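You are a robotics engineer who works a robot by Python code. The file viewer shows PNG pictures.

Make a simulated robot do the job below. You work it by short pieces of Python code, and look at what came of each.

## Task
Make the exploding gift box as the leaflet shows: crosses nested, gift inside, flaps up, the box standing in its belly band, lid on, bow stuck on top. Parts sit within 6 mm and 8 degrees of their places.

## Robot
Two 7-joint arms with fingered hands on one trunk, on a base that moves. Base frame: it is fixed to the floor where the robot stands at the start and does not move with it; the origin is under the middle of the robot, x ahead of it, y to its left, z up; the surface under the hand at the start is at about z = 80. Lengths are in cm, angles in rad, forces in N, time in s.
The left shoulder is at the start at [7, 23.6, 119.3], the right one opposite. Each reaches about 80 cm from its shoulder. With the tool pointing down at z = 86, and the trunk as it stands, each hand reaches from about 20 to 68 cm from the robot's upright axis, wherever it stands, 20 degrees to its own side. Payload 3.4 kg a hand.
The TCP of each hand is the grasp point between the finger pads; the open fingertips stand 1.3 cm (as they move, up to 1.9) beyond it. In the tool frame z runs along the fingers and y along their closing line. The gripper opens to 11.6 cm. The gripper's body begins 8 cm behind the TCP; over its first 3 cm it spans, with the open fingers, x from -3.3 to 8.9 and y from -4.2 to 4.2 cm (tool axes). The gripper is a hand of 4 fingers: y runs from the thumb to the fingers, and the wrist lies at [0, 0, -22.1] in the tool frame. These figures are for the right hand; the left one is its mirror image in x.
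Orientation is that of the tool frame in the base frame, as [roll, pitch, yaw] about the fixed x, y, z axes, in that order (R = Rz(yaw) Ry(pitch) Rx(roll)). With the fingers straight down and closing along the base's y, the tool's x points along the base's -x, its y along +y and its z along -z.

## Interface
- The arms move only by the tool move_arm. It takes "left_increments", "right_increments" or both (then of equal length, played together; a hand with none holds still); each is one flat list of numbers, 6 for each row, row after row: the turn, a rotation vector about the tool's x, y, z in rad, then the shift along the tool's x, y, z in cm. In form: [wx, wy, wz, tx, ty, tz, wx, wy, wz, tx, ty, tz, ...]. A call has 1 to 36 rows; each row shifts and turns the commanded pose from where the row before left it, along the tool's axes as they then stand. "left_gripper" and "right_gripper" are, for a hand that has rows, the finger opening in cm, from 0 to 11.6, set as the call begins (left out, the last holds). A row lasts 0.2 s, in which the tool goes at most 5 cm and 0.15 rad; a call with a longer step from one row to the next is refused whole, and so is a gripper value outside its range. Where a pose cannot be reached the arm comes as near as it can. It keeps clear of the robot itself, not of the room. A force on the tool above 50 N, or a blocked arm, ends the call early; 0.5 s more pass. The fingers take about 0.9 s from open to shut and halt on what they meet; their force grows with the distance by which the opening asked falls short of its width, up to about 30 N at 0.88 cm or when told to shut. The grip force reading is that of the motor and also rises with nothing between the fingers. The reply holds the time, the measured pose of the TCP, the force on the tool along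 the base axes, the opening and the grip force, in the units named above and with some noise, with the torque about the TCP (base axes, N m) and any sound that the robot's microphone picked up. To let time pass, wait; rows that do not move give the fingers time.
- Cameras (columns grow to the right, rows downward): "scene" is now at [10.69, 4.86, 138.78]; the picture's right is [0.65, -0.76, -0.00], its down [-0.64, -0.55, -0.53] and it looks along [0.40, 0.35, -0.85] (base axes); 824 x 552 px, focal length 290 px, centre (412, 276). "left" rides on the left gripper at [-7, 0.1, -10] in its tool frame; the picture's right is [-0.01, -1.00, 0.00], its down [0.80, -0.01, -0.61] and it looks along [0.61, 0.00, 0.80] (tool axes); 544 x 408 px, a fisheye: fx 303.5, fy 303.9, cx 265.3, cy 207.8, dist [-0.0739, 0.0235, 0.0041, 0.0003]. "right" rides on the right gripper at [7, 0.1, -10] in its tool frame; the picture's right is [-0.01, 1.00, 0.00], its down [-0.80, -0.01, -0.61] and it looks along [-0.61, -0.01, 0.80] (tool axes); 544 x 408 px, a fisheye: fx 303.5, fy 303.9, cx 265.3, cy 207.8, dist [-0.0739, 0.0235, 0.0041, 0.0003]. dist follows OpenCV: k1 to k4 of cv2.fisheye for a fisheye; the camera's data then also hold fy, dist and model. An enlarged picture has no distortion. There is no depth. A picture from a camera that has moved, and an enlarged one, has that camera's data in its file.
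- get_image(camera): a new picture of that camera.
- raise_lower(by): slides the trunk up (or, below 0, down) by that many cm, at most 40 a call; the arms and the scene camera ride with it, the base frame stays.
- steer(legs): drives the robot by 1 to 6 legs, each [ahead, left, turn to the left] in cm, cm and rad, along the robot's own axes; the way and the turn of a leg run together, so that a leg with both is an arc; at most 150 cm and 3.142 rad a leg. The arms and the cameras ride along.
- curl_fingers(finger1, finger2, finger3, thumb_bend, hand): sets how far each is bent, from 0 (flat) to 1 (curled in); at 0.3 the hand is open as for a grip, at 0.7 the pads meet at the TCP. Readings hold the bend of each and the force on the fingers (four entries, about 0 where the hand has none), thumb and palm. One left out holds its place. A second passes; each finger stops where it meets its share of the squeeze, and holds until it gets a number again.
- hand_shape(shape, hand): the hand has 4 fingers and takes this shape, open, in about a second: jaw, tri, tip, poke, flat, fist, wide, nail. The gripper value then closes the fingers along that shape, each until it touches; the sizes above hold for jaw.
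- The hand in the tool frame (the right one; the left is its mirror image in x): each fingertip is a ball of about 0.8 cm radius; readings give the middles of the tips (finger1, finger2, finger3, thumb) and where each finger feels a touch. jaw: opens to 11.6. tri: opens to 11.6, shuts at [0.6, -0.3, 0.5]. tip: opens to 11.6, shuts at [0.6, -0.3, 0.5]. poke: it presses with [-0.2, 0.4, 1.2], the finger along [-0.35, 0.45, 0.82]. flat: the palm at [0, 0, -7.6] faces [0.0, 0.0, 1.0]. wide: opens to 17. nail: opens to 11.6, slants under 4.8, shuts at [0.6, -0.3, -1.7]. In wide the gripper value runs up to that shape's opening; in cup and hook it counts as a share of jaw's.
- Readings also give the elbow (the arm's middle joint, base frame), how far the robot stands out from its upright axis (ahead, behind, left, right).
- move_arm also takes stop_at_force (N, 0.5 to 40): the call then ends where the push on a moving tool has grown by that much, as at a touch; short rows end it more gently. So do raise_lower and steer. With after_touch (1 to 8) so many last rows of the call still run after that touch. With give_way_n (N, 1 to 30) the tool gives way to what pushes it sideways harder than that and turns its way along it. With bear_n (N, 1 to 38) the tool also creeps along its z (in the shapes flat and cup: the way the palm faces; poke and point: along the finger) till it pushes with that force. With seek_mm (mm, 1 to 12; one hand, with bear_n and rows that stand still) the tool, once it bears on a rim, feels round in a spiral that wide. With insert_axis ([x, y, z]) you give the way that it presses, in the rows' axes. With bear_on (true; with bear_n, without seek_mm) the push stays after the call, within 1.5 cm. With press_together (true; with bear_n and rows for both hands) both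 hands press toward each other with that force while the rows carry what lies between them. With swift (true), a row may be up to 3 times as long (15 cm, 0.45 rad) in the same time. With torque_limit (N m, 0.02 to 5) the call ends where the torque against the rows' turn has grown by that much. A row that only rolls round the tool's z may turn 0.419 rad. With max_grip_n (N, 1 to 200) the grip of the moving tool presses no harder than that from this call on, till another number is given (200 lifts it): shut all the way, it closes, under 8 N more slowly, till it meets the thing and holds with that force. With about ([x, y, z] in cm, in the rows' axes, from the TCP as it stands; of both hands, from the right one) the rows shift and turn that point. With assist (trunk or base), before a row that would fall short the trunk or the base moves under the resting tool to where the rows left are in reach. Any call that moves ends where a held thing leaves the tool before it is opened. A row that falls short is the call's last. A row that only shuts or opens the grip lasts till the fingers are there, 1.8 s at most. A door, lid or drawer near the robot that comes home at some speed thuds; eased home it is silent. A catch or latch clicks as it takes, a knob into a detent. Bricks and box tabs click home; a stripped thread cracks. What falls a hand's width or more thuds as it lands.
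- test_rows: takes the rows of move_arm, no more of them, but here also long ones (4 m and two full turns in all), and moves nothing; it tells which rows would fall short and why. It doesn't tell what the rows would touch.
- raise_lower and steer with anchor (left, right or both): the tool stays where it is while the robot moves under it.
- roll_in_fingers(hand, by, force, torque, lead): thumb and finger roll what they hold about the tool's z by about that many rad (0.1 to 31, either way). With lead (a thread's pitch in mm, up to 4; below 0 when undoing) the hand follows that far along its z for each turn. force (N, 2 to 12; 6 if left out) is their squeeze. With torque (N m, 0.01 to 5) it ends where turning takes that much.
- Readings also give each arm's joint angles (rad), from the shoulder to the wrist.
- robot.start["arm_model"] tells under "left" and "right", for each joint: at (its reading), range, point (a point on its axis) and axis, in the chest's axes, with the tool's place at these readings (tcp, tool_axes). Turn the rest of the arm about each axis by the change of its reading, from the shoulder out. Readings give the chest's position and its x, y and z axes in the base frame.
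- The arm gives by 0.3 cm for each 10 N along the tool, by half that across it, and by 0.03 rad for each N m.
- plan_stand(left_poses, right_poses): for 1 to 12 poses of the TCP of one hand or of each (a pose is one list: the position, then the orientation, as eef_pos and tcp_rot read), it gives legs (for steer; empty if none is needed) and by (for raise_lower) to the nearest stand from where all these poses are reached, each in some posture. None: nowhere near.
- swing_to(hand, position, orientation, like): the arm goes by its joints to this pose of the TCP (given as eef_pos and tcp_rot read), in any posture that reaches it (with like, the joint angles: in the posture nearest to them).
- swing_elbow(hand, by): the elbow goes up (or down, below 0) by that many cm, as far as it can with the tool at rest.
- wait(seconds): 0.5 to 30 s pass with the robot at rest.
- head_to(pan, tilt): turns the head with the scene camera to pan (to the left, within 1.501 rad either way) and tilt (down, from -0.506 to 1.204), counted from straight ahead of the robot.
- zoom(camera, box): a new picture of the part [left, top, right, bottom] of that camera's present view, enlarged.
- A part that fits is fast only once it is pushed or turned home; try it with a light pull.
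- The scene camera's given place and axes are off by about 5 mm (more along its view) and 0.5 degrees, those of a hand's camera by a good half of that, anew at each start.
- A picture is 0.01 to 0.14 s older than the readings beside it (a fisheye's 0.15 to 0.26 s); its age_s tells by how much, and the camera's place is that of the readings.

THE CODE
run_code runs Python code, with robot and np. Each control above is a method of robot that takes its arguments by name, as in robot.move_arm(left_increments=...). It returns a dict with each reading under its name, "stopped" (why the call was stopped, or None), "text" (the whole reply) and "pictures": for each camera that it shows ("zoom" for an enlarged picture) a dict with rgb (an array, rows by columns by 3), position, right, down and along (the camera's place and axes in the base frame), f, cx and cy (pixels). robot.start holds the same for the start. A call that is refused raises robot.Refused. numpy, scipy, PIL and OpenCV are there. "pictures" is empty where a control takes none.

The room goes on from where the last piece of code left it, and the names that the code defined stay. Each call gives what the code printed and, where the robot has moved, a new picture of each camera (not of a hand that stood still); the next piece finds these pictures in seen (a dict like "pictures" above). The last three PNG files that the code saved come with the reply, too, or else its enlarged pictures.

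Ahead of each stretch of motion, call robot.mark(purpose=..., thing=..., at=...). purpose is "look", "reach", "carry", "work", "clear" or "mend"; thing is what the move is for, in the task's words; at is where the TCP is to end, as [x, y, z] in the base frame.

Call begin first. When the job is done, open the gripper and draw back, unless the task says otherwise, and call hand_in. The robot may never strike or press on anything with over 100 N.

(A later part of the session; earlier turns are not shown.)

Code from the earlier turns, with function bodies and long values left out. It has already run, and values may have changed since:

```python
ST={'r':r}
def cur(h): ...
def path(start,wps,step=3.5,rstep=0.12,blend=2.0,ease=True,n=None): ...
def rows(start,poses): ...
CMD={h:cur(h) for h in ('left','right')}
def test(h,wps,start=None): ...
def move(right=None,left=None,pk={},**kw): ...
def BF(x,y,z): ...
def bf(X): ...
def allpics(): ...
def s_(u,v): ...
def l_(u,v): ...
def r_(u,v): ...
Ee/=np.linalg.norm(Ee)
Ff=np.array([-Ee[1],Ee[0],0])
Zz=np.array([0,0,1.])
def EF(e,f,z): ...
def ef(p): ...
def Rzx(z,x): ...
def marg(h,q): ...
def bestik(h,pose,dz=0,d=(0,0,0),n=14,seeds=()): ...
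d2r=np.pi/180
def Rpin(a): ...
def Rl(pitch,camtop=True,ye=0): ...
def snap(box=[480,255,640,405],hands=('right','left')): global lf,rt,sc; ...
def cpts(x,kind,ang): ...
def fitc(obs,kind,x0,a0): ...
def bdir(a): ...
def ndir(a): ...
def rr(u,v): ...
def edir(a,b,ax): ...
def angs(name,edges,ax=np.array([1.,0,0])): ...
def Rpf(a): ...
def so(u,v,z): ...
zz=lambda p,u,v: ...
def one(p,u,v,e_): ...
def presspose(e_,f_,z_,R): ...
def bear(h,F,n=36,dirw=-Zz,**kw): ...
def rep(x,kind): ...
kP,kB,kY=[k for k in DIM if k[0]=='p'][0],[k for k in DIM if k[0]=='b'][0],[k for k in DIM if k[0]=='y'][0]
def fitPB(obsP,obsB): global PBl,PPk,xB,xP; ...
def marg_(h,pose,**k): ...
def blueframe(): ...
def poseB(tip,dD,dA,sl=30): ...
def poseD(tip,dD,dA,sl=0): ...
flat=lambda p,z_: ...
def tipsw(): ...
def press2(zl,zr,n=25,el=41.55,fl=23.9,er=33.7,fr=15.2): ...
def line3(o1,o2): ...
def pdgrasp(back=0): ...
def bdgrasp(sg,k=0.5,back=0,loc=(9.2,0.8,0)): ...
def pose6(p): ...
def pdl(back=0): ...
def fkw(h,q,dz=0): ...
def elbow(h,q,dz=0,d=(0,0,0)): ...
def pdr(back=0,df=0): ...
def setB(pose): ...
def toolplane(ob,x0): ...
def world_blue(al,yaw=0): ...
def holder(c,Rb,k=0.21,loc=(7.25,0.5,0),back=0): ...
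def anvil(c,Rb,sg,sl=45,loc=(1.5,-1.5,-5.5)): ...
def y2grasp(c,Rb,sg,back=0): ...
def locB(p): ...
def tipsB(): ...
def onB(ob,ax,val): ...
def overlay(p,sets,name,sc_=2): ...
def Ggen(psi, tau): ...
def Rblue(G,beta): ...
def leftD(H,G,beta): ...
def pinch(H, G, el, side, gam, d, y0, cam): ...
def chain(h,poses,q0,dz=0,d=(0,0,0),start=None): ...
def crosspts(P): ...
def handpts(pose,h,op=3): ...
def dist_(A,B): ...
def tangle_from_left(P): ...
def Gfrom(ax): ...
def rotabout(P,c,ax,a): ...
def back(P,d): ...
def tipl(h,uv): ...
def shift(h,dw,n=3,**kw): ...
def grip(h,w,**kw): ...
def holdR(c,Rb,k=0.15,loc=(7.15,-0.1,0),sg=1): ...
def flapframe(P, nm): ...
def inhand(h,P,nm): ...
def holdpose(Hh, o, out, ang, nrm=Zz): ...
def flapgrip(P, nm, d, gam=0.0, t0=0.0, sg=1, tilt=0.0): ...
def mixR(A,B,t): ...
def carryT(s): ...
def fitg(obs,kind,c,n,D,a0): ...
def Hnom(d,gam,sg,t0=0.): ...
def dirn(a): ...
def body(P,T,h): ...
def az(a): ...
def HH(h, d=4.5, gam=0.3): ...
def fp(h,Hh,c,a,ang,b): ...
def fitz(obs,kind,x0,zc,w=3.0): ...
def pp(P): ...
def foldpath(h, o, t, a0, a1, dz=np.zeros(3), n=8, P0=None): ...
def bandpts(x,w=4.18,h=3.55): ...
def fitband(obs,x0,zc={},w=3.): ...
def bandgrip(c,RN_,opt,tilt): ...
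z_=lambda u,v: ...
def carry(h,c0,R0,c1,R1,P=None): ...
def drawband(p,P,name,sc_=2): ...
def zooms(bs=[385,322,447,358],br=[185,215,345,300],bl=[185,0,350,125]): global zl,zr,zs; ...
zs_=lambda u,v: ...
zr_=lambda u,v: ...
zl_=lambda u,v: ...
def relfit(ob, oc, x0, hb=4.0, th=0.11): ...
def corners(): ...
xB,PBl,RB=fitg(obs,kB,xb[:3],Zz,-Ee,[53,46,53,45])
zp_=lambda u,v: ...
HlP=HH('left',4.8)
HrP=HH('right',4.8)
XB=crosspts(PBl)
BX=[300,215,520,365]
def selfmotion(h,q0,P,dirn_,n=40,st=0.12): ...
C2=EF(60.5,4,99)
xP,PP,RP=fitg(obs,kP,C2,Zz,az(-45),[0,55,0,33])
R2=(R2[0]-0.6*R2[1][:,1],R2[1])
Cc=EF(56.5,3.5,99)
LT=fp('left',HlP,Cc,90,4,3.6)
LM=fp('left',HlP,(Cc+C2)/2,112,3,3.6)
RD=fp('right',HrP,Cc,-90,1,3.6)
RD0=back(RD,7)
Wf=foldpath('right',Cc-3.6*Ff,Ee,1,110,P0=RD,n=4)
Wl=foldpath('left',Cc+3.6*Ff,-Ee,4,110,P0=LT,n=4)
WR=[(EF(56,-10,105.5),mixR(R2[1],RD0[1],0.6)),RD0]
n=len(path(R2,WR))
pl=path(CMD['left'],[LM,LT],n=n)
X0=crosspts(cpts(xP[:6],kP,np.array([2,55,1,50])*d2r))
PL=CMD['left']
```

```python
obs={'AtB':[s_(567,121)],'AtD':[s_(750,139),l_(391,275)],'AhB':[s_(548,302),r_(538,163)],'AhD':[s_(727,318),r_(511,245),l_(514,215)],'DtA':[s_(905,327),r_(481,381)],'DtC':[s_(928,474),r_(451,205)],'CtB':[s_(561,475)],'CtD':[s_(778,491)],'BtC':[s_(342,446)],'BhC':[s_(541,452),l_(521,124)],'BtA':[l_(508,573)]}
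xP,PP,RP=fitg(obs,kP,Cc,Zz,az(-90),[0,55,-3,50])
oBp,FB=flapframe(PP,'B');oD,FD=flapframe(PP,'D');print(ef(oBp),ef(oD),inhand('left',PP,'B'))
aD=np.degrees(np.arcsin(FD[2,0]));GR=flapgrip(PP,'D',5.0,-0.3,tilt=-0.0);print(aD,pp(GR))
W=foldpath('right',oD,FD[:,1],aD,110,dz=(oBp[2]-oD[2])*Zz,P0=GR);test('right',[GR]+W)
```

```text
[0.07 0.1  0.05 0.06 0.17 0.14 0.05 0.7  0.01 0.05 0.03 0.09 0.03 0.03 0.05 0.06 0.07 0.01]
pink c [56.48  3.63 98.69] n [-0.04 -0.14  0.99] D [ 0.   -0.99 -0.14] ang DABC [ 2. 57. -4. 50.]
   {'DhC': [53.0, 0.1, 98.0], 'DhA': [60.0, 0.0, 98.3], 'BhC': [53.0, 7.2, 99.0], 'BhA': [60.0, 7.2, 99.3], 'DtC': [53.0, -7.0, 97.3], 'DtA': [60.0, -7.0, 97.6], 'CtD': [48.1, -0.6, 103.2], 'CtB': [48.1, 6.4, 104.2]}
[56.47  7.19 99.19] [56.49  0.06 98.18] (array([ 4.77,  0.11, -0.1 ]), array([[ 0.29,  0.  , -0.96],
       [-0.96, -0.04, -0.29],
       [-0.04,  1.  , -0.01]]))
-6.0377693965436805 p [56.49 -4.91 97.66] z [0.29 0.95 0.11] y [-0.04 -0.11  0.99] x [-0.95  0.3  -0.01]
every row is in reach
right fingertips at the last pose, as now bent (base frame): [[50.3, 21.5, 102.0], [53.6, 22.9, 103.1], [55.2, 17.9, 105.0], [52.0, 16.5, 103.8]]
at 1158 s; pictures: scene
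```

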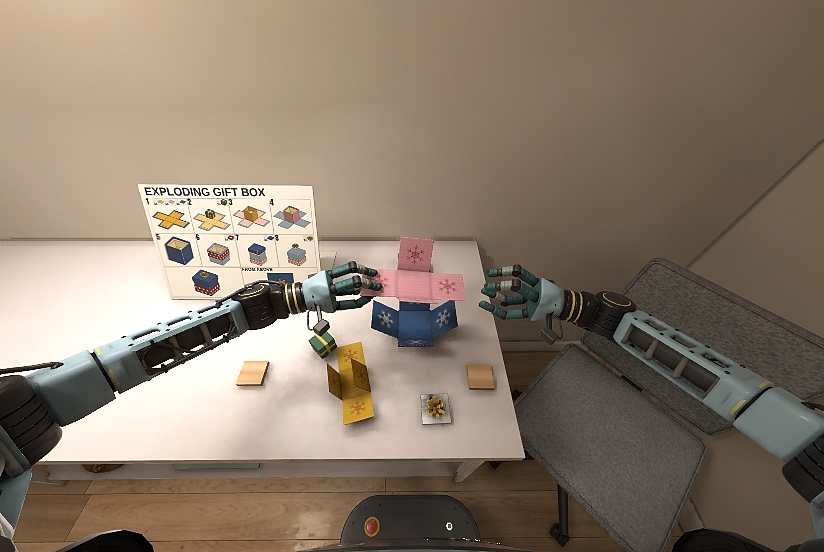

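```python
robot.mark(purpose='reach',thing='pink cross (last flap)',at=list(map(float,GR[0])))
move(right=[GR],pk=dict(step=2.5))
r=grip('right',0,max_grip_n=14);off=np.array(r['right_fingertips'])[:,1].mean();print('offset',off,r['left_force'])
oD2=oD+cur('right')[1][:,1]*off;oD3=oBp-7.2*np.cross(FD[:,1],-Zz)/np.linalg.norm(np.cross(FD[:,1],-Zz))
oD3=oD2.copy();oD3[2]=oBp[2];oD3=oBp+7.2*(oD3-oBp)/np.linalg.norm(oD3-oBp);print(ef(oD3-oD2))
W=foldpath('right',oD2,FD[:,1],aD,111,dz=oD3-oD2)
robot.mark(purpose='work',thing='pink cross: crease the fourth flap',at=list(map(float,W[-1][0])))
r=move(right=W,pk=dict(blend=0.3,rstep=0.11),stop_at_force=10);print(r['left_force'])
if not r['stopped']:
    W=foldpath('right',oD3,FD[:,1],111,36)
    r=move(right=W,pk=dict(blend=0.3,rstep=0.13));print(r['left_force'])
    aBp=np.degrees(np.arcsin(FB[2,0]));W=foldpath('left',oBp,FB[:,1],aBp,110)
    print(aBp,dist_(handpts(W[-1],'left',0),handpts(cur('right'),'right',0)));test('left',W)
S=snap(BX)
```

```text
t 1160.0 stopped None
right pos [54.75, 13.61, 97.55] rot [1.457, 0.006, -3.119] F [0.3, 0.5, 0.6] T [0.0, -0.01, -0.01] w 3.95 gf 0.0 ff [0.1, 0.1, 0.1, 0.1, 0.1, 0.1]
   tips [[1.93, 2.81, 0.41], [-1.88, 2.87, 0.41], [-1.89, -2.91, 0.47], [1.89, -2.83, 0.51]] q [0.367, 0.648, -0.656, 1.365, 2.609, -0.976, -1.92] elbow [31.14, -24.98, 103.83]
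  + left_touch : [[-1.78, 0.1, 0.45], [1.96, 0.23, 0.36], [1.83, 0.04, 0.46], [-1.8, -0.03, 0.41]]
  + right joints allow a turn about the tool's z of : [5.061, -1.222]
right w 0.0 [8.9, 11.2, 9.0, 0.1, 11.1, 0.0] F [-0.6, 1.7, 0.2] None
offset 0.12250000000000003 [0.7, -1.0, -0.9]
[ 0.   -0.06  0.89]
t 1167.1 stopped None
right pos [52.68, 19.74, 103.91] rot [-2.754, 0.318, -2.708] F [-0.8, -1.4, 1.3] T [-0.06, 0.04, 0.17] w 0.0 gf 13.8 ff [9.8, 14.0, 10.5, 0.1, 14.7, 0.0]
   tips [[1.93, 0.73, 0.29], [-1.92, 0.67, 0.4], [-1.87, -0.54, 0.43], [1.78, -0.4, 0.45]] q [1.555, 0.122, -1.58, 1.484, 1.127, -1.82, -0.328] elbow [43.1, -6.05, 124.2]
  + left_touch : [[-1.78, 0.11, 0.43], [1.91, 0.21, 0.38], [1.85, 0.09, 0.55], [-1.8, 0.02, 0.39]]
  + right_touch : [[1.95, 0.13, 0.36], [-1.91, 0.22, 0.4], [-1.93, 0.14, 0.41], [1.83, 0.1, 0.4]]
  + right joints allow a turn about the tool's z of : [3.491, -2.618]
[1.6, 1.7, 0.4]
t 1170.1 stopped None
right pos [54.54, 14.35, 101.98] rot [2.168, 0.215, -3.069] F [-0.6, -1.7, -0.2] T [0.01, -0.05, 0.11] w 0.0 gf 13.9 ff [11.0, 13.3, 11.4, 0.1, 13.1, 0.0]
   tips [[1.93, 0.73, 0.29], [-1.84, 0.63, 0.38], [-1.87, -0.54, 0.43], [1.78, -0.4, 0.45]] q [0.927, 0.993, -1.107, 1.873, 1.752, -0.698, -0.909] elbow [36.93, -29.72, 115.05]
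  + left_touch : [[-1.84, 0.1, 0.42], [1.88, 0.23, 0.38], [1.78, 0.09, 0.51], [-1.74, 0.02, 0.41]]
  + right_touch : [[1.9, 0.23, 0.32], [-1.9, 0.12, 0.42], [-1.92, 0.11, 0.41], [1.77, 0.14, 0.44]]
  + right joints allow a turn about the tool's z of : [4.014, -2.094]
[0.6, 0.6, -0.1]
4.111596016664041 2.6289036516311994
every row is in reach
left fingertips at the last pose, as now bent (base frame): [[50.1, 22.7, 102.5], [53.6, 23.5, 103.7], [53.3, 24.5, 104.0], [49.8, 23.7, 102.9]]
at 1170 s; pictures: scene, right, scene.png, right.png, left.png
```

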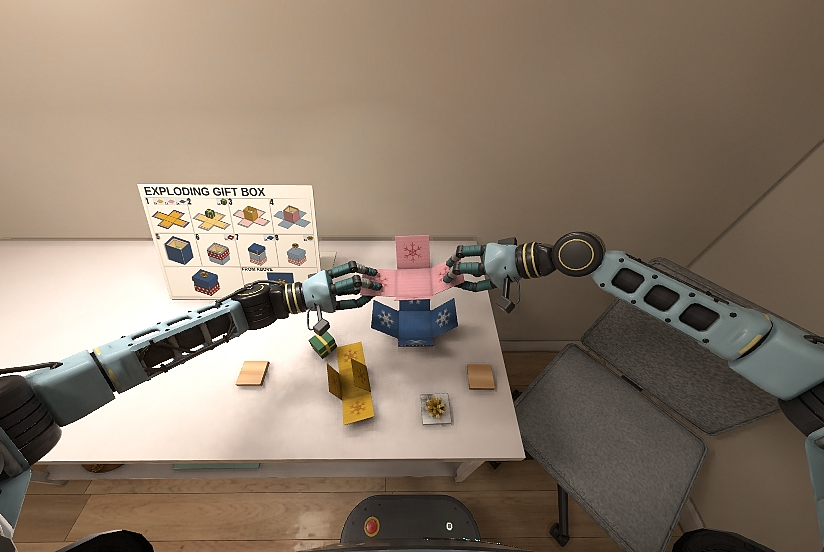

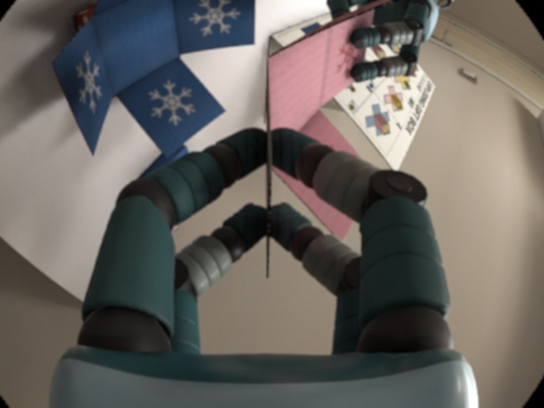

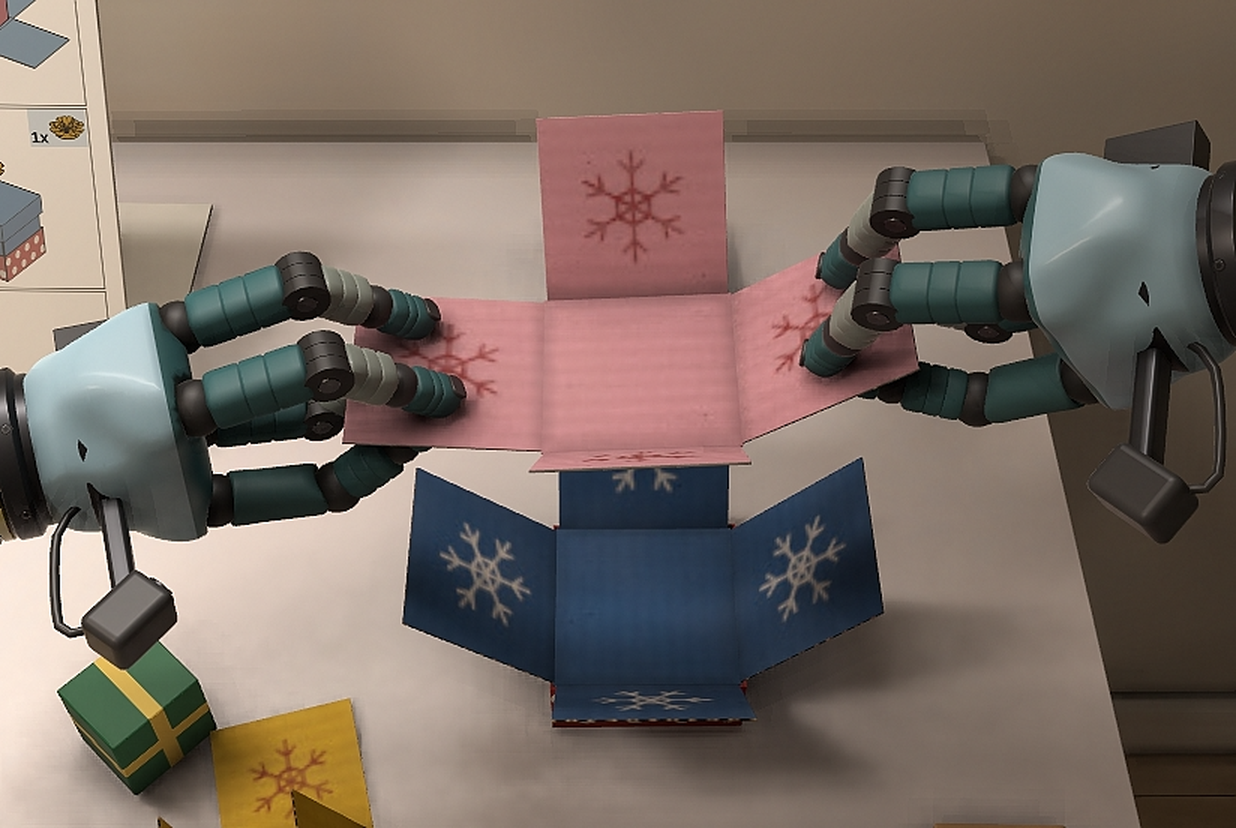

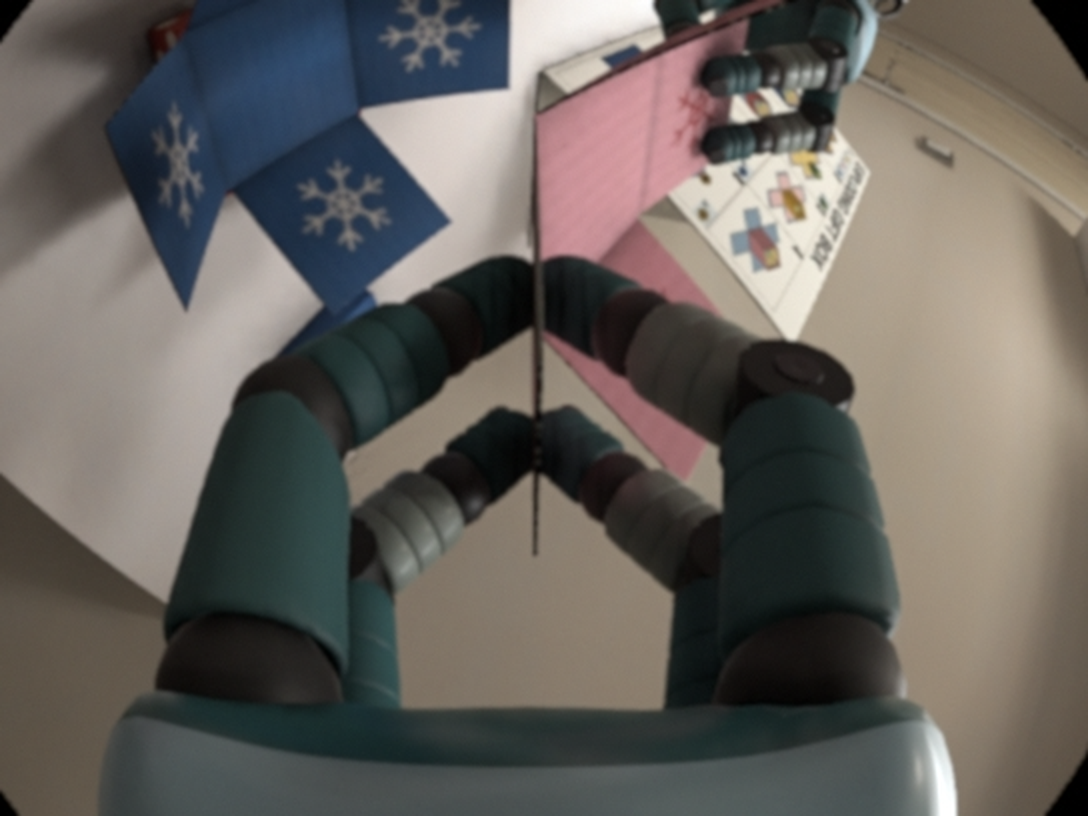

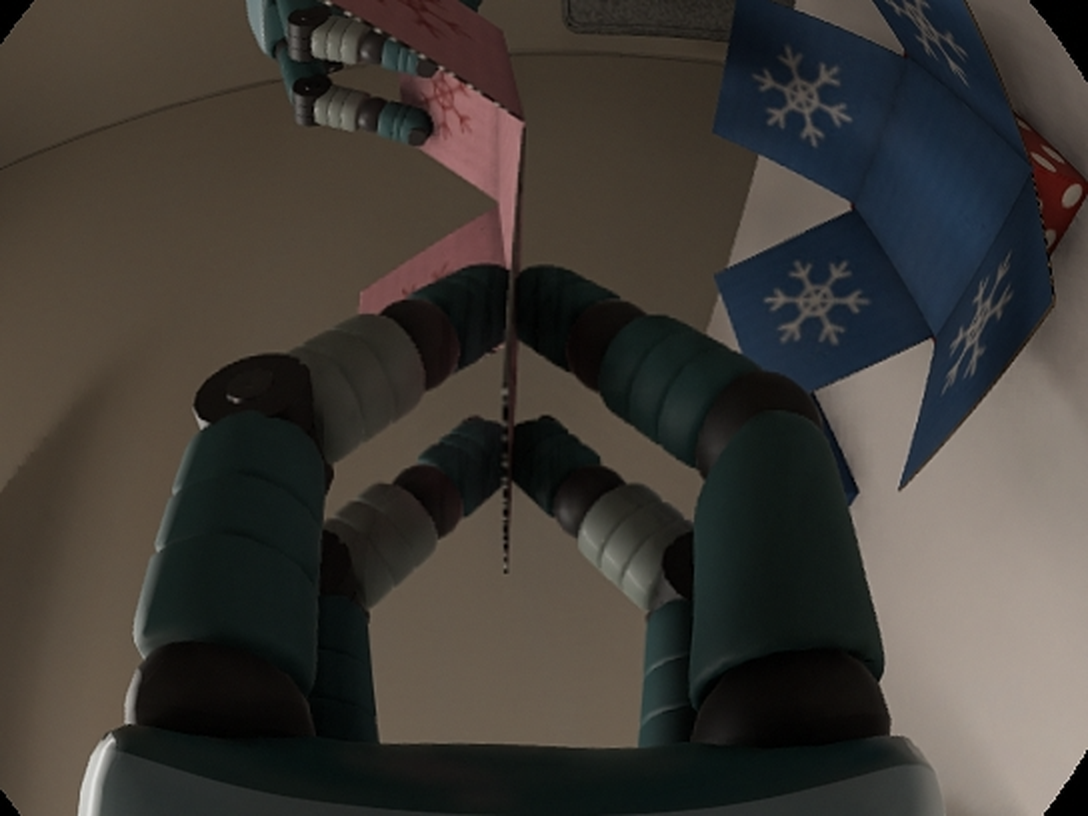

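```python
robot.mark(purpose='work',thing='pink cross: crease the third flap',at=list(map(float,W[-1][0])))
r=move(left=W,pk=dict(blend=0.3,rstep=0.11),stop_at_force=10);print(r['right_force'])
if not r['stopped']:
    WL=foldpath('left',oBp,FB[:,1],110,73,n=6);WR=foldpath('right',oD3,FD[:,1],36,73,n=6)
    print([round(dist_(handpts(a,'left',0),handpts(b,'right',0)),1) for a,b in zip(WL,WR)])
    robot.mark(purpose='carry',thing='pink cross (into the blue one)',at=list(map(float,WR[-1][0])))
    r=move(left=WL,right=WR,pk=dict(blend=0.3,rstep=0.1))
S=snap(BX)
```

```text
t 1174.4 stopped None
left pos [51.49, 23.45, 103.54] rot [-2.779, -0.331, 0.249] F [1.1, 0.3, -0.5] T [0.02, 0.0, 0.04] w 0.0 gf 13.9 ff [17.8, 9.2, 10.3, 0.0, 17.0, 0.1]
   tips [[-1.91, 0.51, 0.41], [1.87, 0.76, 0.4], [1.92, -0.36, 0.5], [-1.87, -0.5, 0.37]] q [2.257, -0.236, -2.4, 1.443, -1.066, 1.126, 2.859] elbow [25.46, 29.72, 139.2]
  + left_touch : [[-1.75, 0.06, 0.41], [1.96, 0.17, 0.35], [1.81, 0.08, 0.38], [-1.9, 0.06, 0.38]]
  + right_touch : [[1.91, 0.2, 0.28], [-1.76, 0.07, 0.35], [-1.82, -0.03, 0.4], [1.8, 0.16, 0.39]]
  + left joints allow a turn about the tool's z of : [5.934, -0.175]
[-0.3, 0.4, -0.5]
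[3.0, 3.2, 3.1, 3.0, 2.9, 2.8]
t 1176.6 stopped None
right pos [53.8, 16.77, 104.01] rot [2.827, 0.321, -2.913] F [-0.9, -1.0, 0.6] T [-0.02, 0.03, 0.1] w 0.0 gf 14.0 ff [9.8, 15.2, 12.8, 0.0, 12.8, 0.1]
   tips [[1.93, 0.73, 0.29], [-1.94, 0.61, 0.23], [-1.87, -0.54, 0.43], [1.78, -0.4, 0.45]] q [1.337, 0.672, -1.309, 1.876, 1.236, -1.328, -0.372] elbow [42.62, -21.34, 119.65]
left pos [50.51, 26.36, 103.75] rot [2.826, -0.31, 0.448] F [1.8, 0.8, -0.7] T [0.02, 0.0, 0.06] w 0.0 gf 13.8 ff [17.5, 9.2, 10.4, 0.1, 16.9, 0.0]
   tips [[-1.91, 0.51, 0.41], [1.87, 0.76, 0.4], [1.92, -0.36, 0.5], [-1.87, -0.5, 0.37]] q [2.276, 0.368, -2.4, 1.871, -1.265, 0.572, 2.909] elbow [20.56, 45.26, 139.1]
  + left_touch : [[-1.77, 0.15, 0.4], [1.86, 0.22, 0.41], [1.84, 0.11, 0.54], [-1.92, 0.0, 0.42]]
  + right_touch : [[1.89, 0.18, 0.29], [-1.76, 0.12, 0.41], [-1.96, 0.02, 0.34], [1.79, 0.08, 0.38]]
  + left joints allow a turn about the tool's z of : [5.934, -0.175]
  + right joints allow a turn about the tool's z of : [4.014, -2.618]
at 1177 s; pictures: scene, right, left, scene.png, right.png, left.png
```

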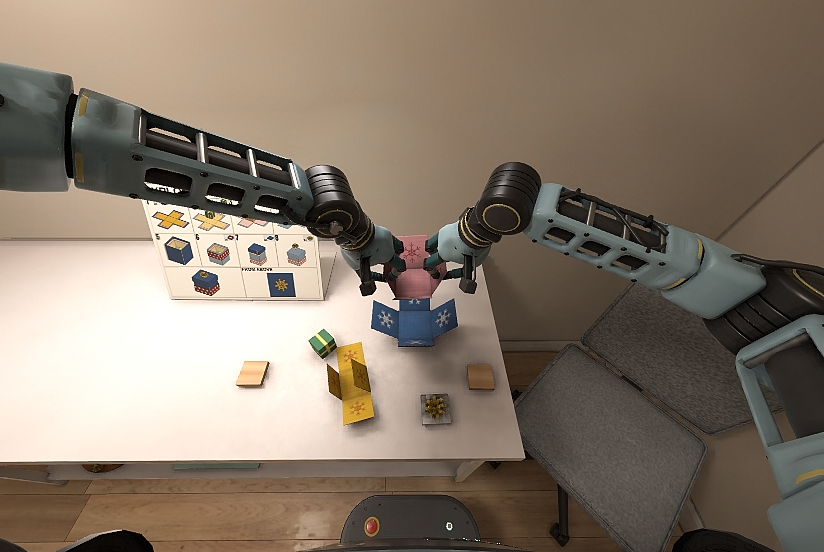

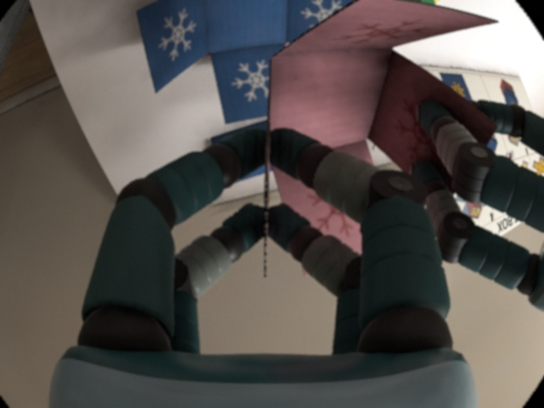

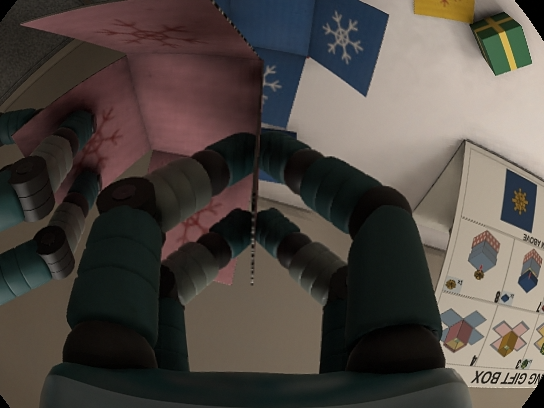

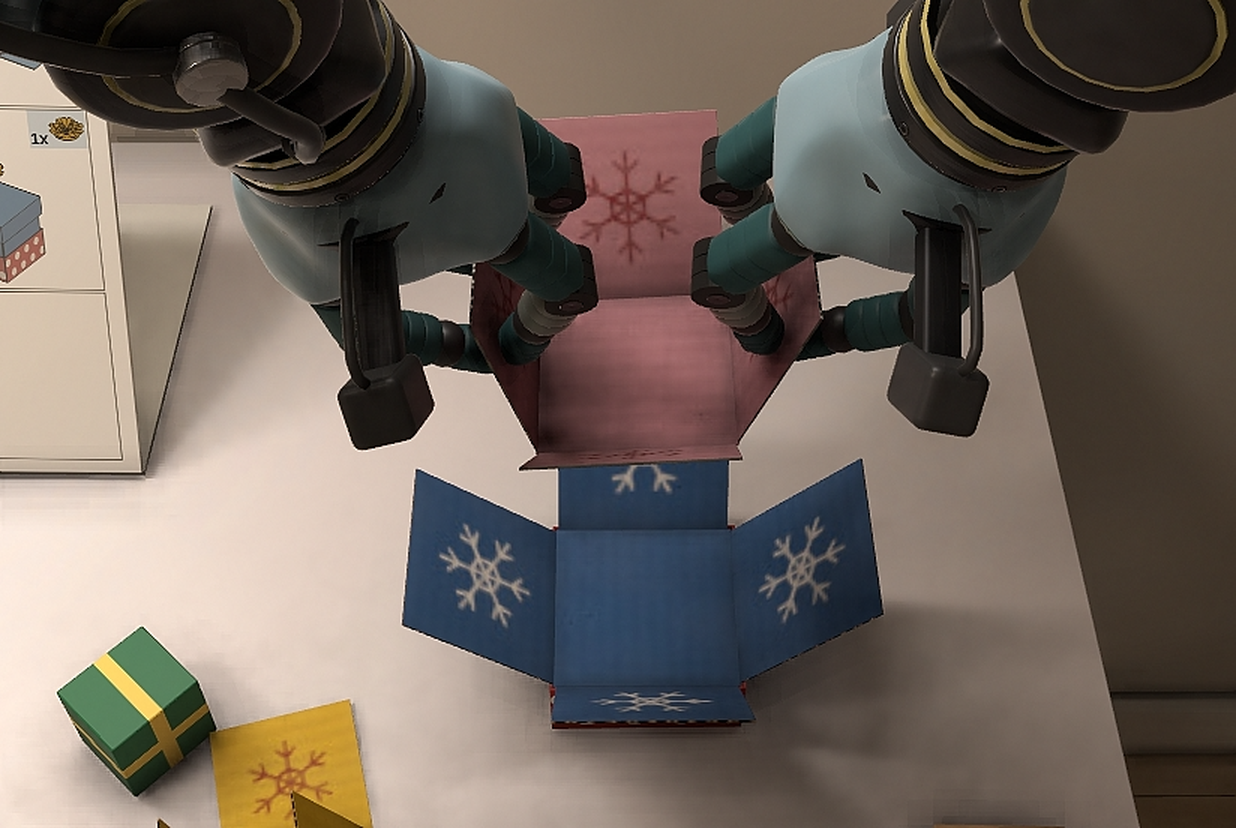

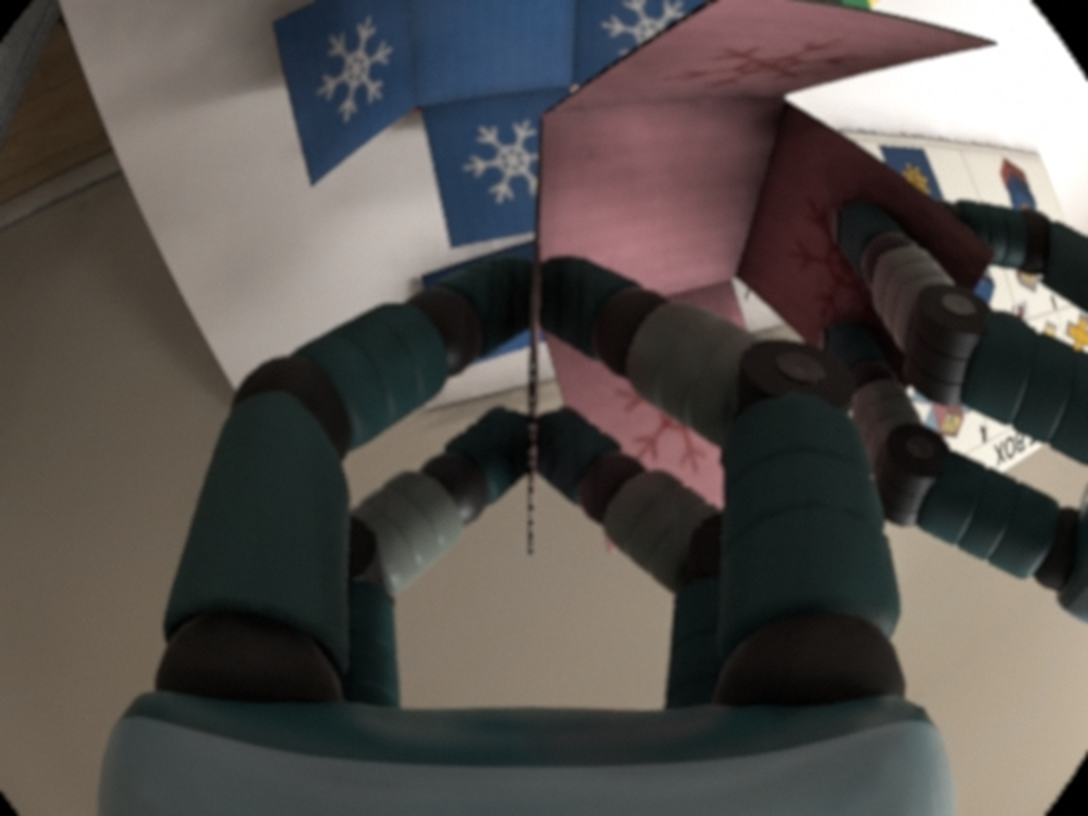

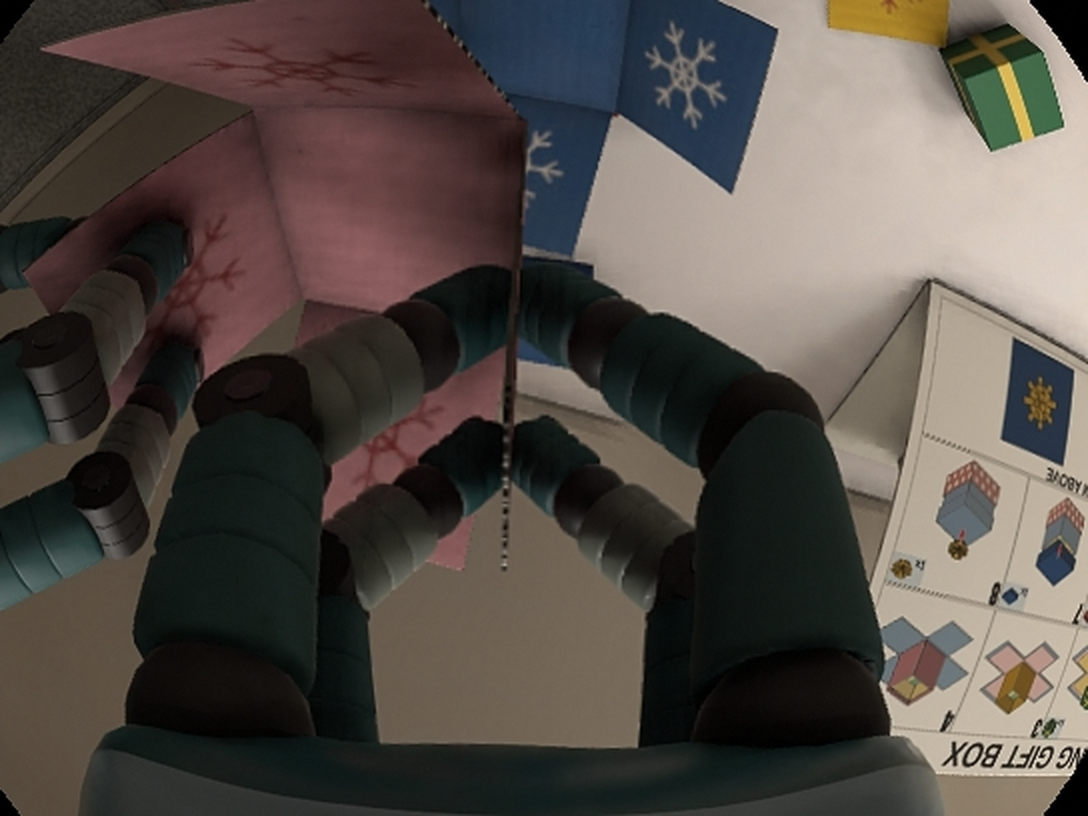

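```python
obs={'AtD':[s_(716,110)],'CtB':[s_(519,469),r_(997,43)],'CtD':[s_(742,459),l_(40,49)],'BhC':[s_(537,454),r_(783,97),l_(524,119)],'DhC':[s_(739,445),r_(542,115),l_(253,109)],'DhA':[l_(302,298)],'BhA':[r_(737,276)],'DtA':[r_(531,553)],'BtA':[l_(504,570)],'AtB':[l_(464,570)],'DtC':[l_(23,270)],'BtC':[r_(994,252)]}
xP,PP,RP=fitg(obs,kP,Cc,Zz,az(-90),[73,55,73,50])
cB=xB[:3].copy();RBl=RB.copy()
Rt=np.c_[RBl[:,1],-RBl[:,0],RBl[:,2]];print(Rt.T@RP)
def both(c0,R0,c1,R1): return dict(right=carry('right',c0,R0,c1,R1),left=carry('left',c0,R0,c1,R1))
T=both(xP[:3],RP,cB+1.3*Zz,Rt);M=both(xP[:3],RP,cB+8*Zz,Rt);E=both(xP[:3],RP,cB+0.15*Zz,Rt)
for h in T: test(h,[M[h],T[h],E[h]]);print(dist_(handpts(E[h],h,0),(XB,np.zeros(len(XB)))))
```

```text
[0.06 0.01 0.04 0.01 0.05 0.02 0.05 0.14 0.02 0.04 0.02 0.03 0.12 0.04 0.1  0.04 0.07 0.07]
pink c [56.33  3.78 99.41] n [-0.02  0.06  1.  ] D [-0.01 -1.    0.06] ang DABC [68. 52. 79. 51.]
   {'DhC': [52.8, 0.2, 99.6], 'DhA': [59.8, 0.2, 99.7], 'BhC': [52.9, 7.4, 99.1], 'BhA': [59.9, 7.3, 99.2], 'DtC': [52.6, -2.1, 106.3], 'DtA': [59.6, -2.1, 106.4], 'CtD': [48.1, 0.7, 105.0], 'CtB': [48.2, 7.7, 104.6]}
[[ 1.    0.   -0.07]
 [-0.    1.   -0.01]
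 [ 0.07  0.01  1.  ]]
every row is in reach
right fingertips at the last pose, as now bent (base frame): [[51.8, 16.1, 87.3], [55.4, 16.8, 88.4], [55.7, 15.9, 87.9], [52.3, 15.2, 86.8]]
-0.3064862705794985
every row is in reach
left fingertips at the last pose, as now bent (base frame): [[49.3, 24.1, 87.5], [52.7, 25.5, 88.7], [52.3, 26.5, 88.3], [49.0, 25.1, 87.2]]
1.1689781370487542
at 1177 s; pictures: scene
```

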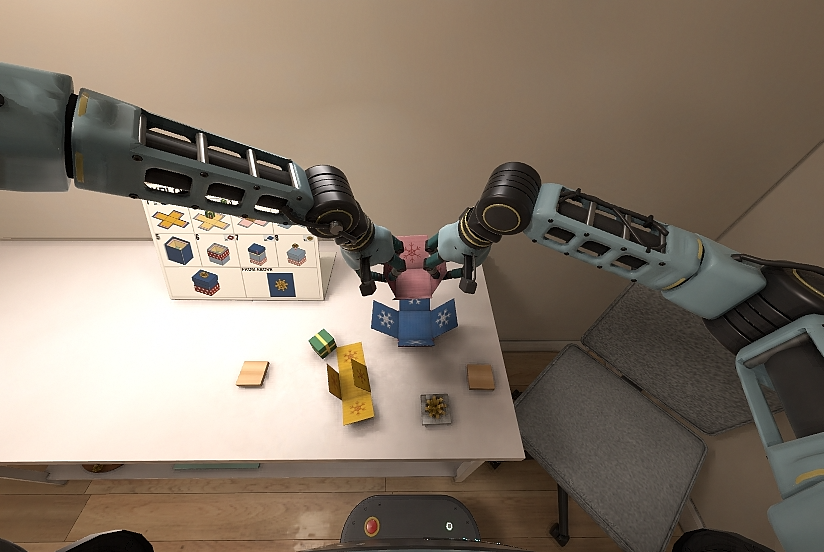

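```python
def dense(P,n=14):
    out=[]
    for i,nm in enumerate('DABC'):
        a,b='DABC'[(i+1)%4],'DABC'[(i-1)%4]
        for s in np.linspace(0,1,n):
            for t in np.linspace(0,1,n): out.append((1-s)*((1-t)*P[nm+'h'+a]+t*P[nm+'t'+a])+s*((1-t)*P[nm+'h'+b]+t*P[nm+'t'+b]))
    return np.array(out),np.zeros(len(out))
XBd=dense(PBl)
oDp,FD=flapframe(PP,'D');oBp,FB=flapframe(PP,'B')
base={'right':foldpath('right',oDp,FD[:,1],68,79,n=1)[0],'left':foldpath('left',oBp,FB[:,1],79,69,n=1)[0]}
def both(c0,R0,c1,R1,B=None): return {h:carry(h,c0,R0,c1,R1,P=B and B[h]) for h in ('right','left')}
T=both(xP[:3],RP,cB+1.3*Zz,Rt,base);M=both(xP[:3],RP,cB+8*Zz,Rt,base);E=both(xP[:3],RP,cB+0.15*Zz,Rt,base)
for h in T: print(h,[round(dist_(handpts(E[h],h,op),XBd),2) for op in (0,0.8)])
print(dist_(handpts(E['left'],'left',0.8),handpts(E['right'],'right',0.8)))
for h in T: print(chain(h,[M[h],T[h]],ST['r'][h+'_joint angles'],start=cur(h)))
```

```text
right [0.17, 0.08]
left [-0.34, -0.46]
2.394854695693433
[(0.71, 0.0, [1.26, 0.59, -1.44, 1.79, 1.08, -1.29, -0.36]), (0.81, 0.0, [1.16, 0.57, -1.51, 1.7, 0.97, -1.17, -0.36])]
[(0.03, 0.5, [2.12, 0.31, -2.54, 1.82, -1.36, 0.3, 2.97]), (0.03, 1.6, [1.92, 0.29, -2.54, 1.68, -1.46, 0.25, 2.97])]
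at 1177 s; pictures: none, as the robot has not moved
```

```python
base={'right':foldpath('right',oDp,FD[:,1],68,78.5,n=1)[0],'left':foldpath('left',oBp,FB[:,1],79,76,n=1)[0]}
T=both(xP[:3],RP,cB+1.4*Zz,Rt,base);M=both(xP[:3],RP,cB+8*Zz,Rt,base);E=both(xP[:3],RP,cB+0.15*Zz,Rt,base)
for h in T: print(h,[round(dist_(handpts(E[h],h,op),XBd),2) for op in (0,0.8)])
print(dist_(handpts(E['left'],'left',0.8),handpts(E['right'],'right',0.8)))
t=robot.test_rows(right_increments=rows(CMD['right'],[M['right'],T['right'],E['right']]),left_increments=rows(CMD['left'],[M['left'],T['left'],E['left']]));print(t['text'][:300])
if 'short' not in t['text']:
    robot.mark(purpose='carry',thing='pink cross (into the blue one)',at=list(map(float,T['right'][0])))
    r=move(right=[M['right'],T['right']],left=[M['left'],T['left']],pk=dict(step=1.6))
    BX2=[345,270,485,370];S=snap(BX2)
```

```text
right [0.11, 0.02]
left [0.61, 0.46]
1.434886668912652
every row is in reach
left fingertips at the last pose, as now bent (base frame): [[49.2, 24.3, 87.4], [52.6, 25.7, 88.6], [52.2, 26.7, 88.2], [48.9, 25.2, 87.2]]
right fingertips at the last pose, as now bent (base frame): [[51.6, 16.8, 87.4], [55.1, 17.6, 88.6], [55.5, 16.6, 88.3], [52.1, 15.8, 87
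t 1181.0 stopped None
right pos [53.45, 16.46, 89.36] rot [2.943, 0.32, -2.878] F [-0.8, -0.2, 0.0] T [-0.01, 0.01, 0.04] w 0.0 gf 13.9 ff [10.5, 14.2, 13.4, 0.0, 11.0, 0.0]
   tips [[1.92, 0.65, 0.39], [-1.94, 0.61, 0.23], [-1.87, -0.54, 0.43], [1.78, -0.4, 0.45]] q [1.164, 0.583, -1.52, 1.733, 0.967, -1.157, -0.34] elbow [41.97, -19.13, 114.75]
left pos [50.48, 25.72, 89.46] rot [2.849, -0.298, 0.443] F [1.0, 0.7, -0.1] T [0.02, -0.01, 0.01] w 0.0 gf 13.7 ff [16.8, 9.4, 9.9, 0.0, 16.4, 0.0]
   tips [[-1.91, 0.51, 0.41], [1.87, 0.76, 0.4], [1.9, -0.4, 0.36], [-1.79, -0.44, 0.42]] q [0.691, 0.433, -0.96, 1.731, -2.457, 1.386, 2.627] elbow [16.97, 45.6, 105.73]
  + left_touch : [[-1.78, 0.12, 0.28], [1.96, 0.3, 0.36], [1.84, 0.18, 0.51], [-1.91, -0.05, 0.4]]
  + right_touch : [[1.99, 0.23, 0.34], [-1.78, 0.03, 0.37], [-1.95, -0.06, 0.45], [1.82, 0.13, 0.4]]
  + left joints allow a turn about the tool's z of : [6.283, -0.698]
  + right joints allow a turn about the tool's z of : [4.189, -2.793]
at 1181 s; pictures: scene, right, left, scene.png, right.png, left.png
```

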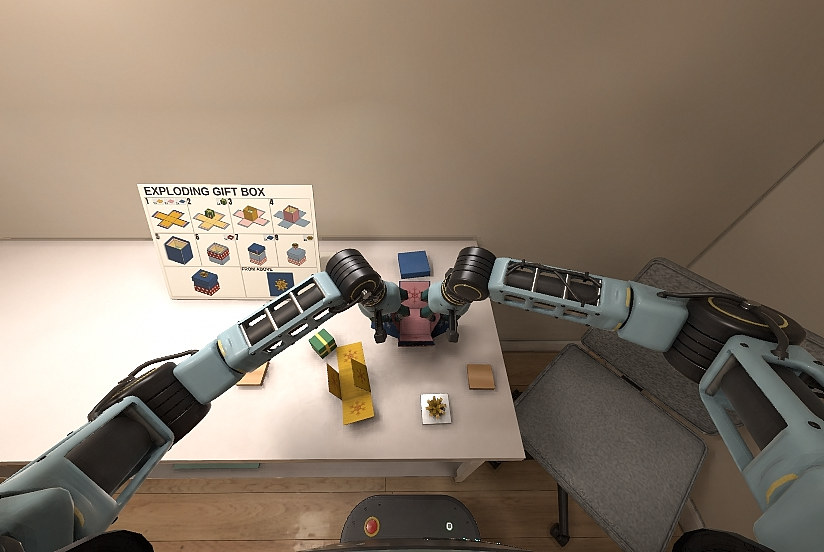

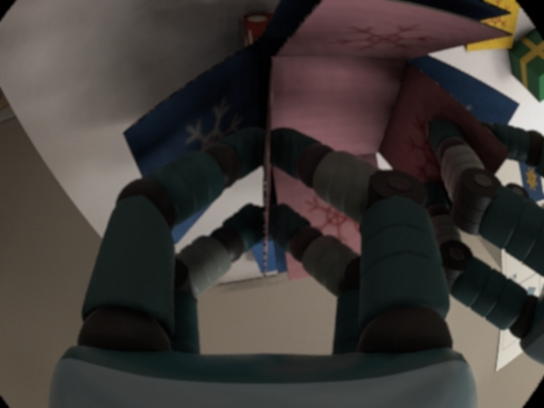

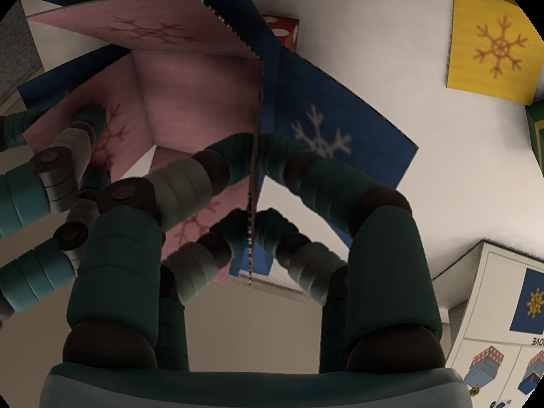

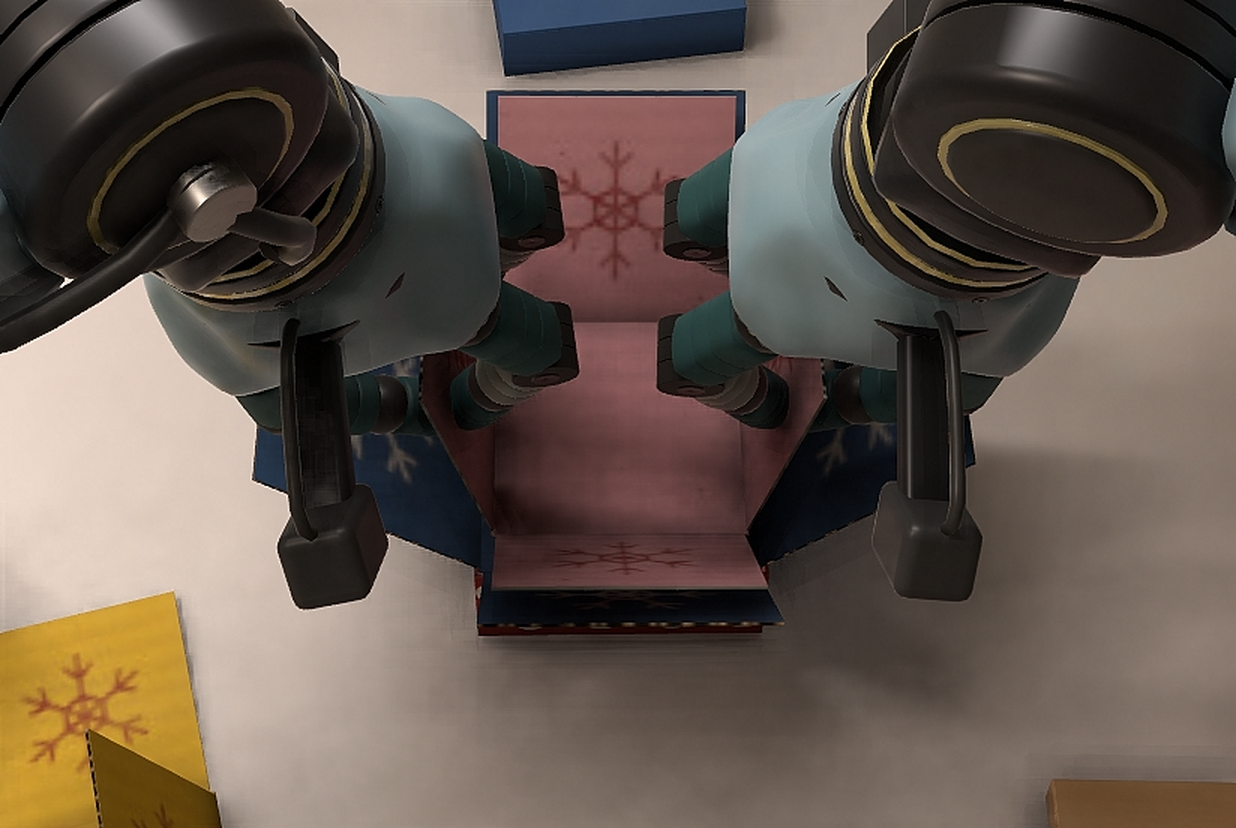

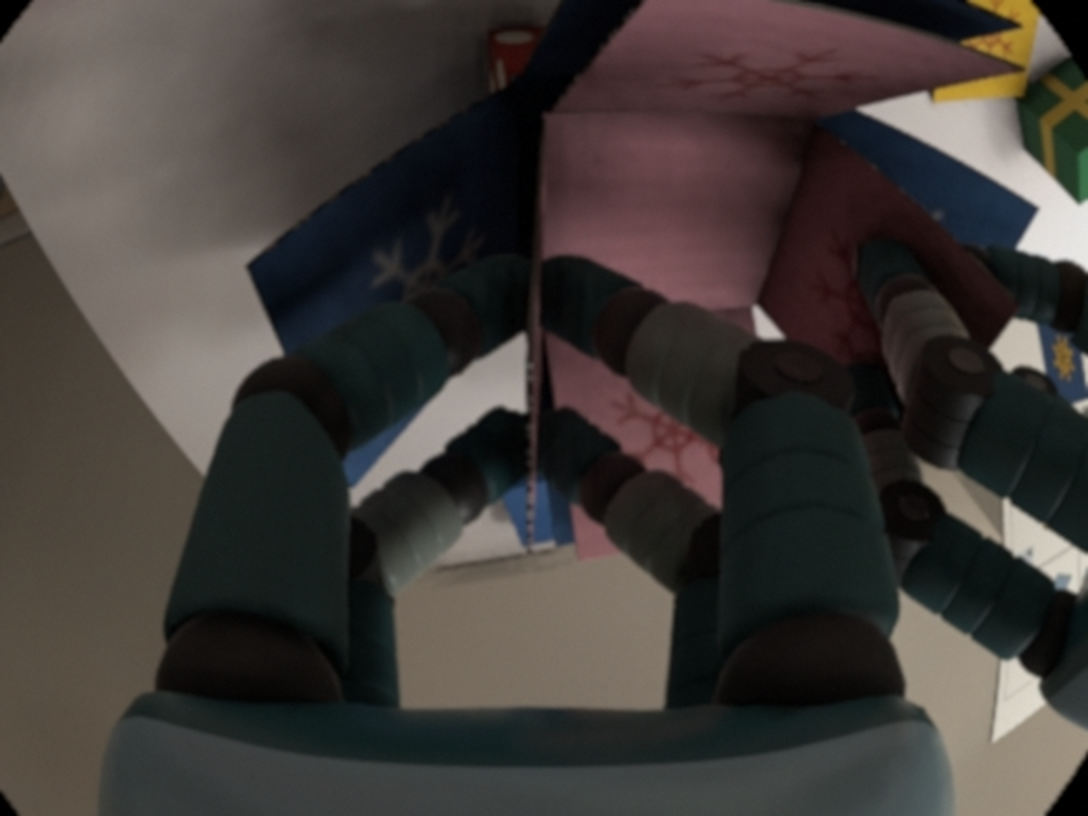

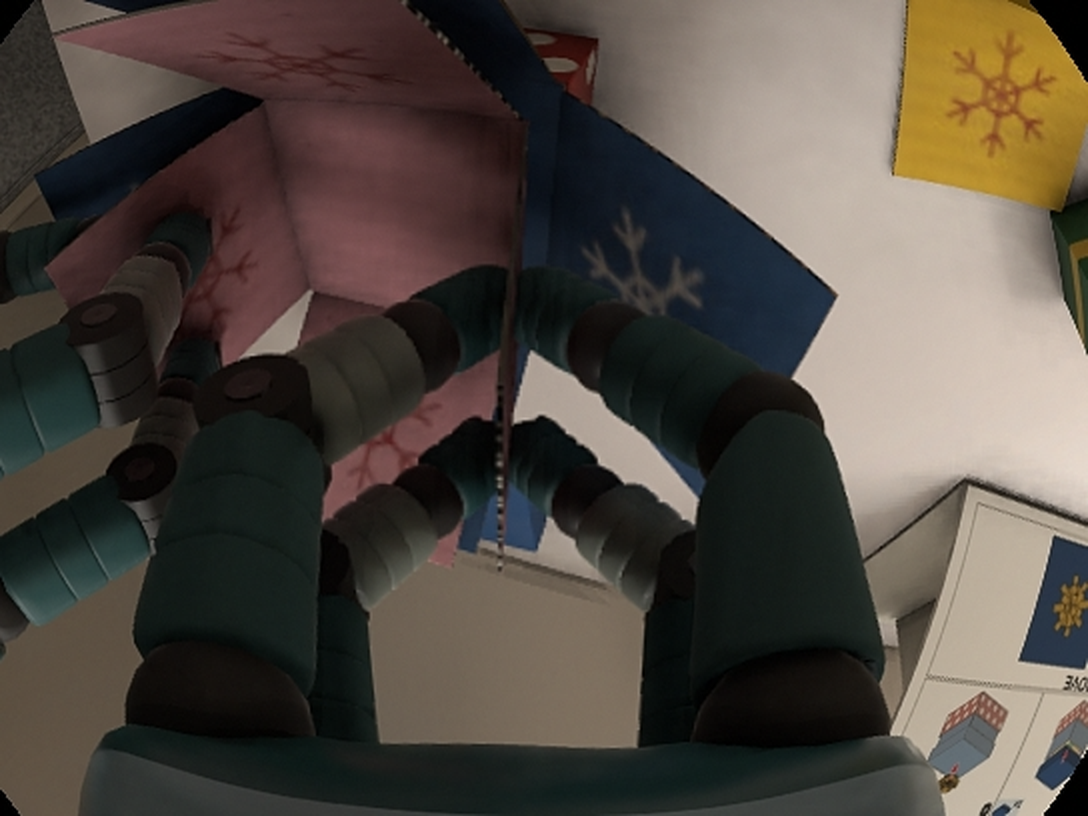

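```python
obs={'AtB':[s_(498,96),l_(452,568)],'AtD':[s_(736,96),r_(579,559)],'CtB':[s_(493,588),r_(1025,69)],'CtD':[s_(768,587),l_(53,38)],'BhC':[s_(496,534),r_(818,120),l_(524,119)],'DhC':[s_(748,533),r_(543,114),l_(264,101)],'DhA':[l_(311,290)],'BhA':[r_(757,302)],'DtA':[r_(531,553)],'BtA':[l_(501,570)],'DtC':[l_(45,270)]}
xP,PP,RP=fitg(obs,kP,cB+1.4*Zz,Zz,az(-90),[78,52,76,51])
obs={'BtC':[s_(486,91)],'BtA':[s_(746,90)],'DtC':[s_(477,624),r_(1023,27)],'DtA':[s_(785,623)],'CtD':[s_(252,479),r_(1038,208),l_(838,295)],'AtD':[s_(976,463),r_(247,265),l_(35,175)],'AtB':[r_(348,488)],'ChD':[l_(563,90)]}
xB2,PB2,RB2=fitg(obs,kB,cB,Zz,-Ee,[52,46,53,39])
```

```text
[0.05 0.08 0.04 0.02 0.03 0.07 0.06 0.11 0.07 0.08 0.1  0.01 0.09 0.02 0.07 0.04 0.04 0.03 0.07]
pink c [56.    3.25 84.89] n [-0.01 -0.02  1.  ] D [-0.   -1.   -0.02] ang DABC [78. 55. 76. 51.]
   {'DhC': [52.5, -0.3, 84.8], 'DhA': [59.5, -0.4, 84.9], 'BhC': [52.5, 6.9, 84.9], 'BhA': [59.5, 6.8, 85.0], 'DtC': [52.4, -2.0, 91.7], 'DtA': [59.4, -2.0, 91.8], 'CtD': [47.8, -0.3, 90.3], 'CtB': [47.9, 6.7, 90.4]}
[0.01 0.03 0.03 0.08 0.03 0.02 0.05 0.07 0.05 0.01 0.08 0.07 0.02]
blue c [56.08  3.25 83.55] n [-0.01 -0.01  1.  ] D [-1.    0.01 -0.01] ang DABC [52. 45. 54. 39.]
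   {'DhC': [52.1, 7.2, 83.6], 'DhA': [52.1, -0.6, 83.5], 'BhC': [60.1, 7.1, 83.6], 'BhA': [60.0, -0.6, 83.5], 'DtC': [47.2, 7.1, 89.7], 'DtA': [47.2, -0.6, 89.6], 'CtD': [52.2, 13.2, 88.6], 'CtB': [60.0, 13.2, 88.6]}
at 1181 s; pictures: none, as the robot has not moved
```

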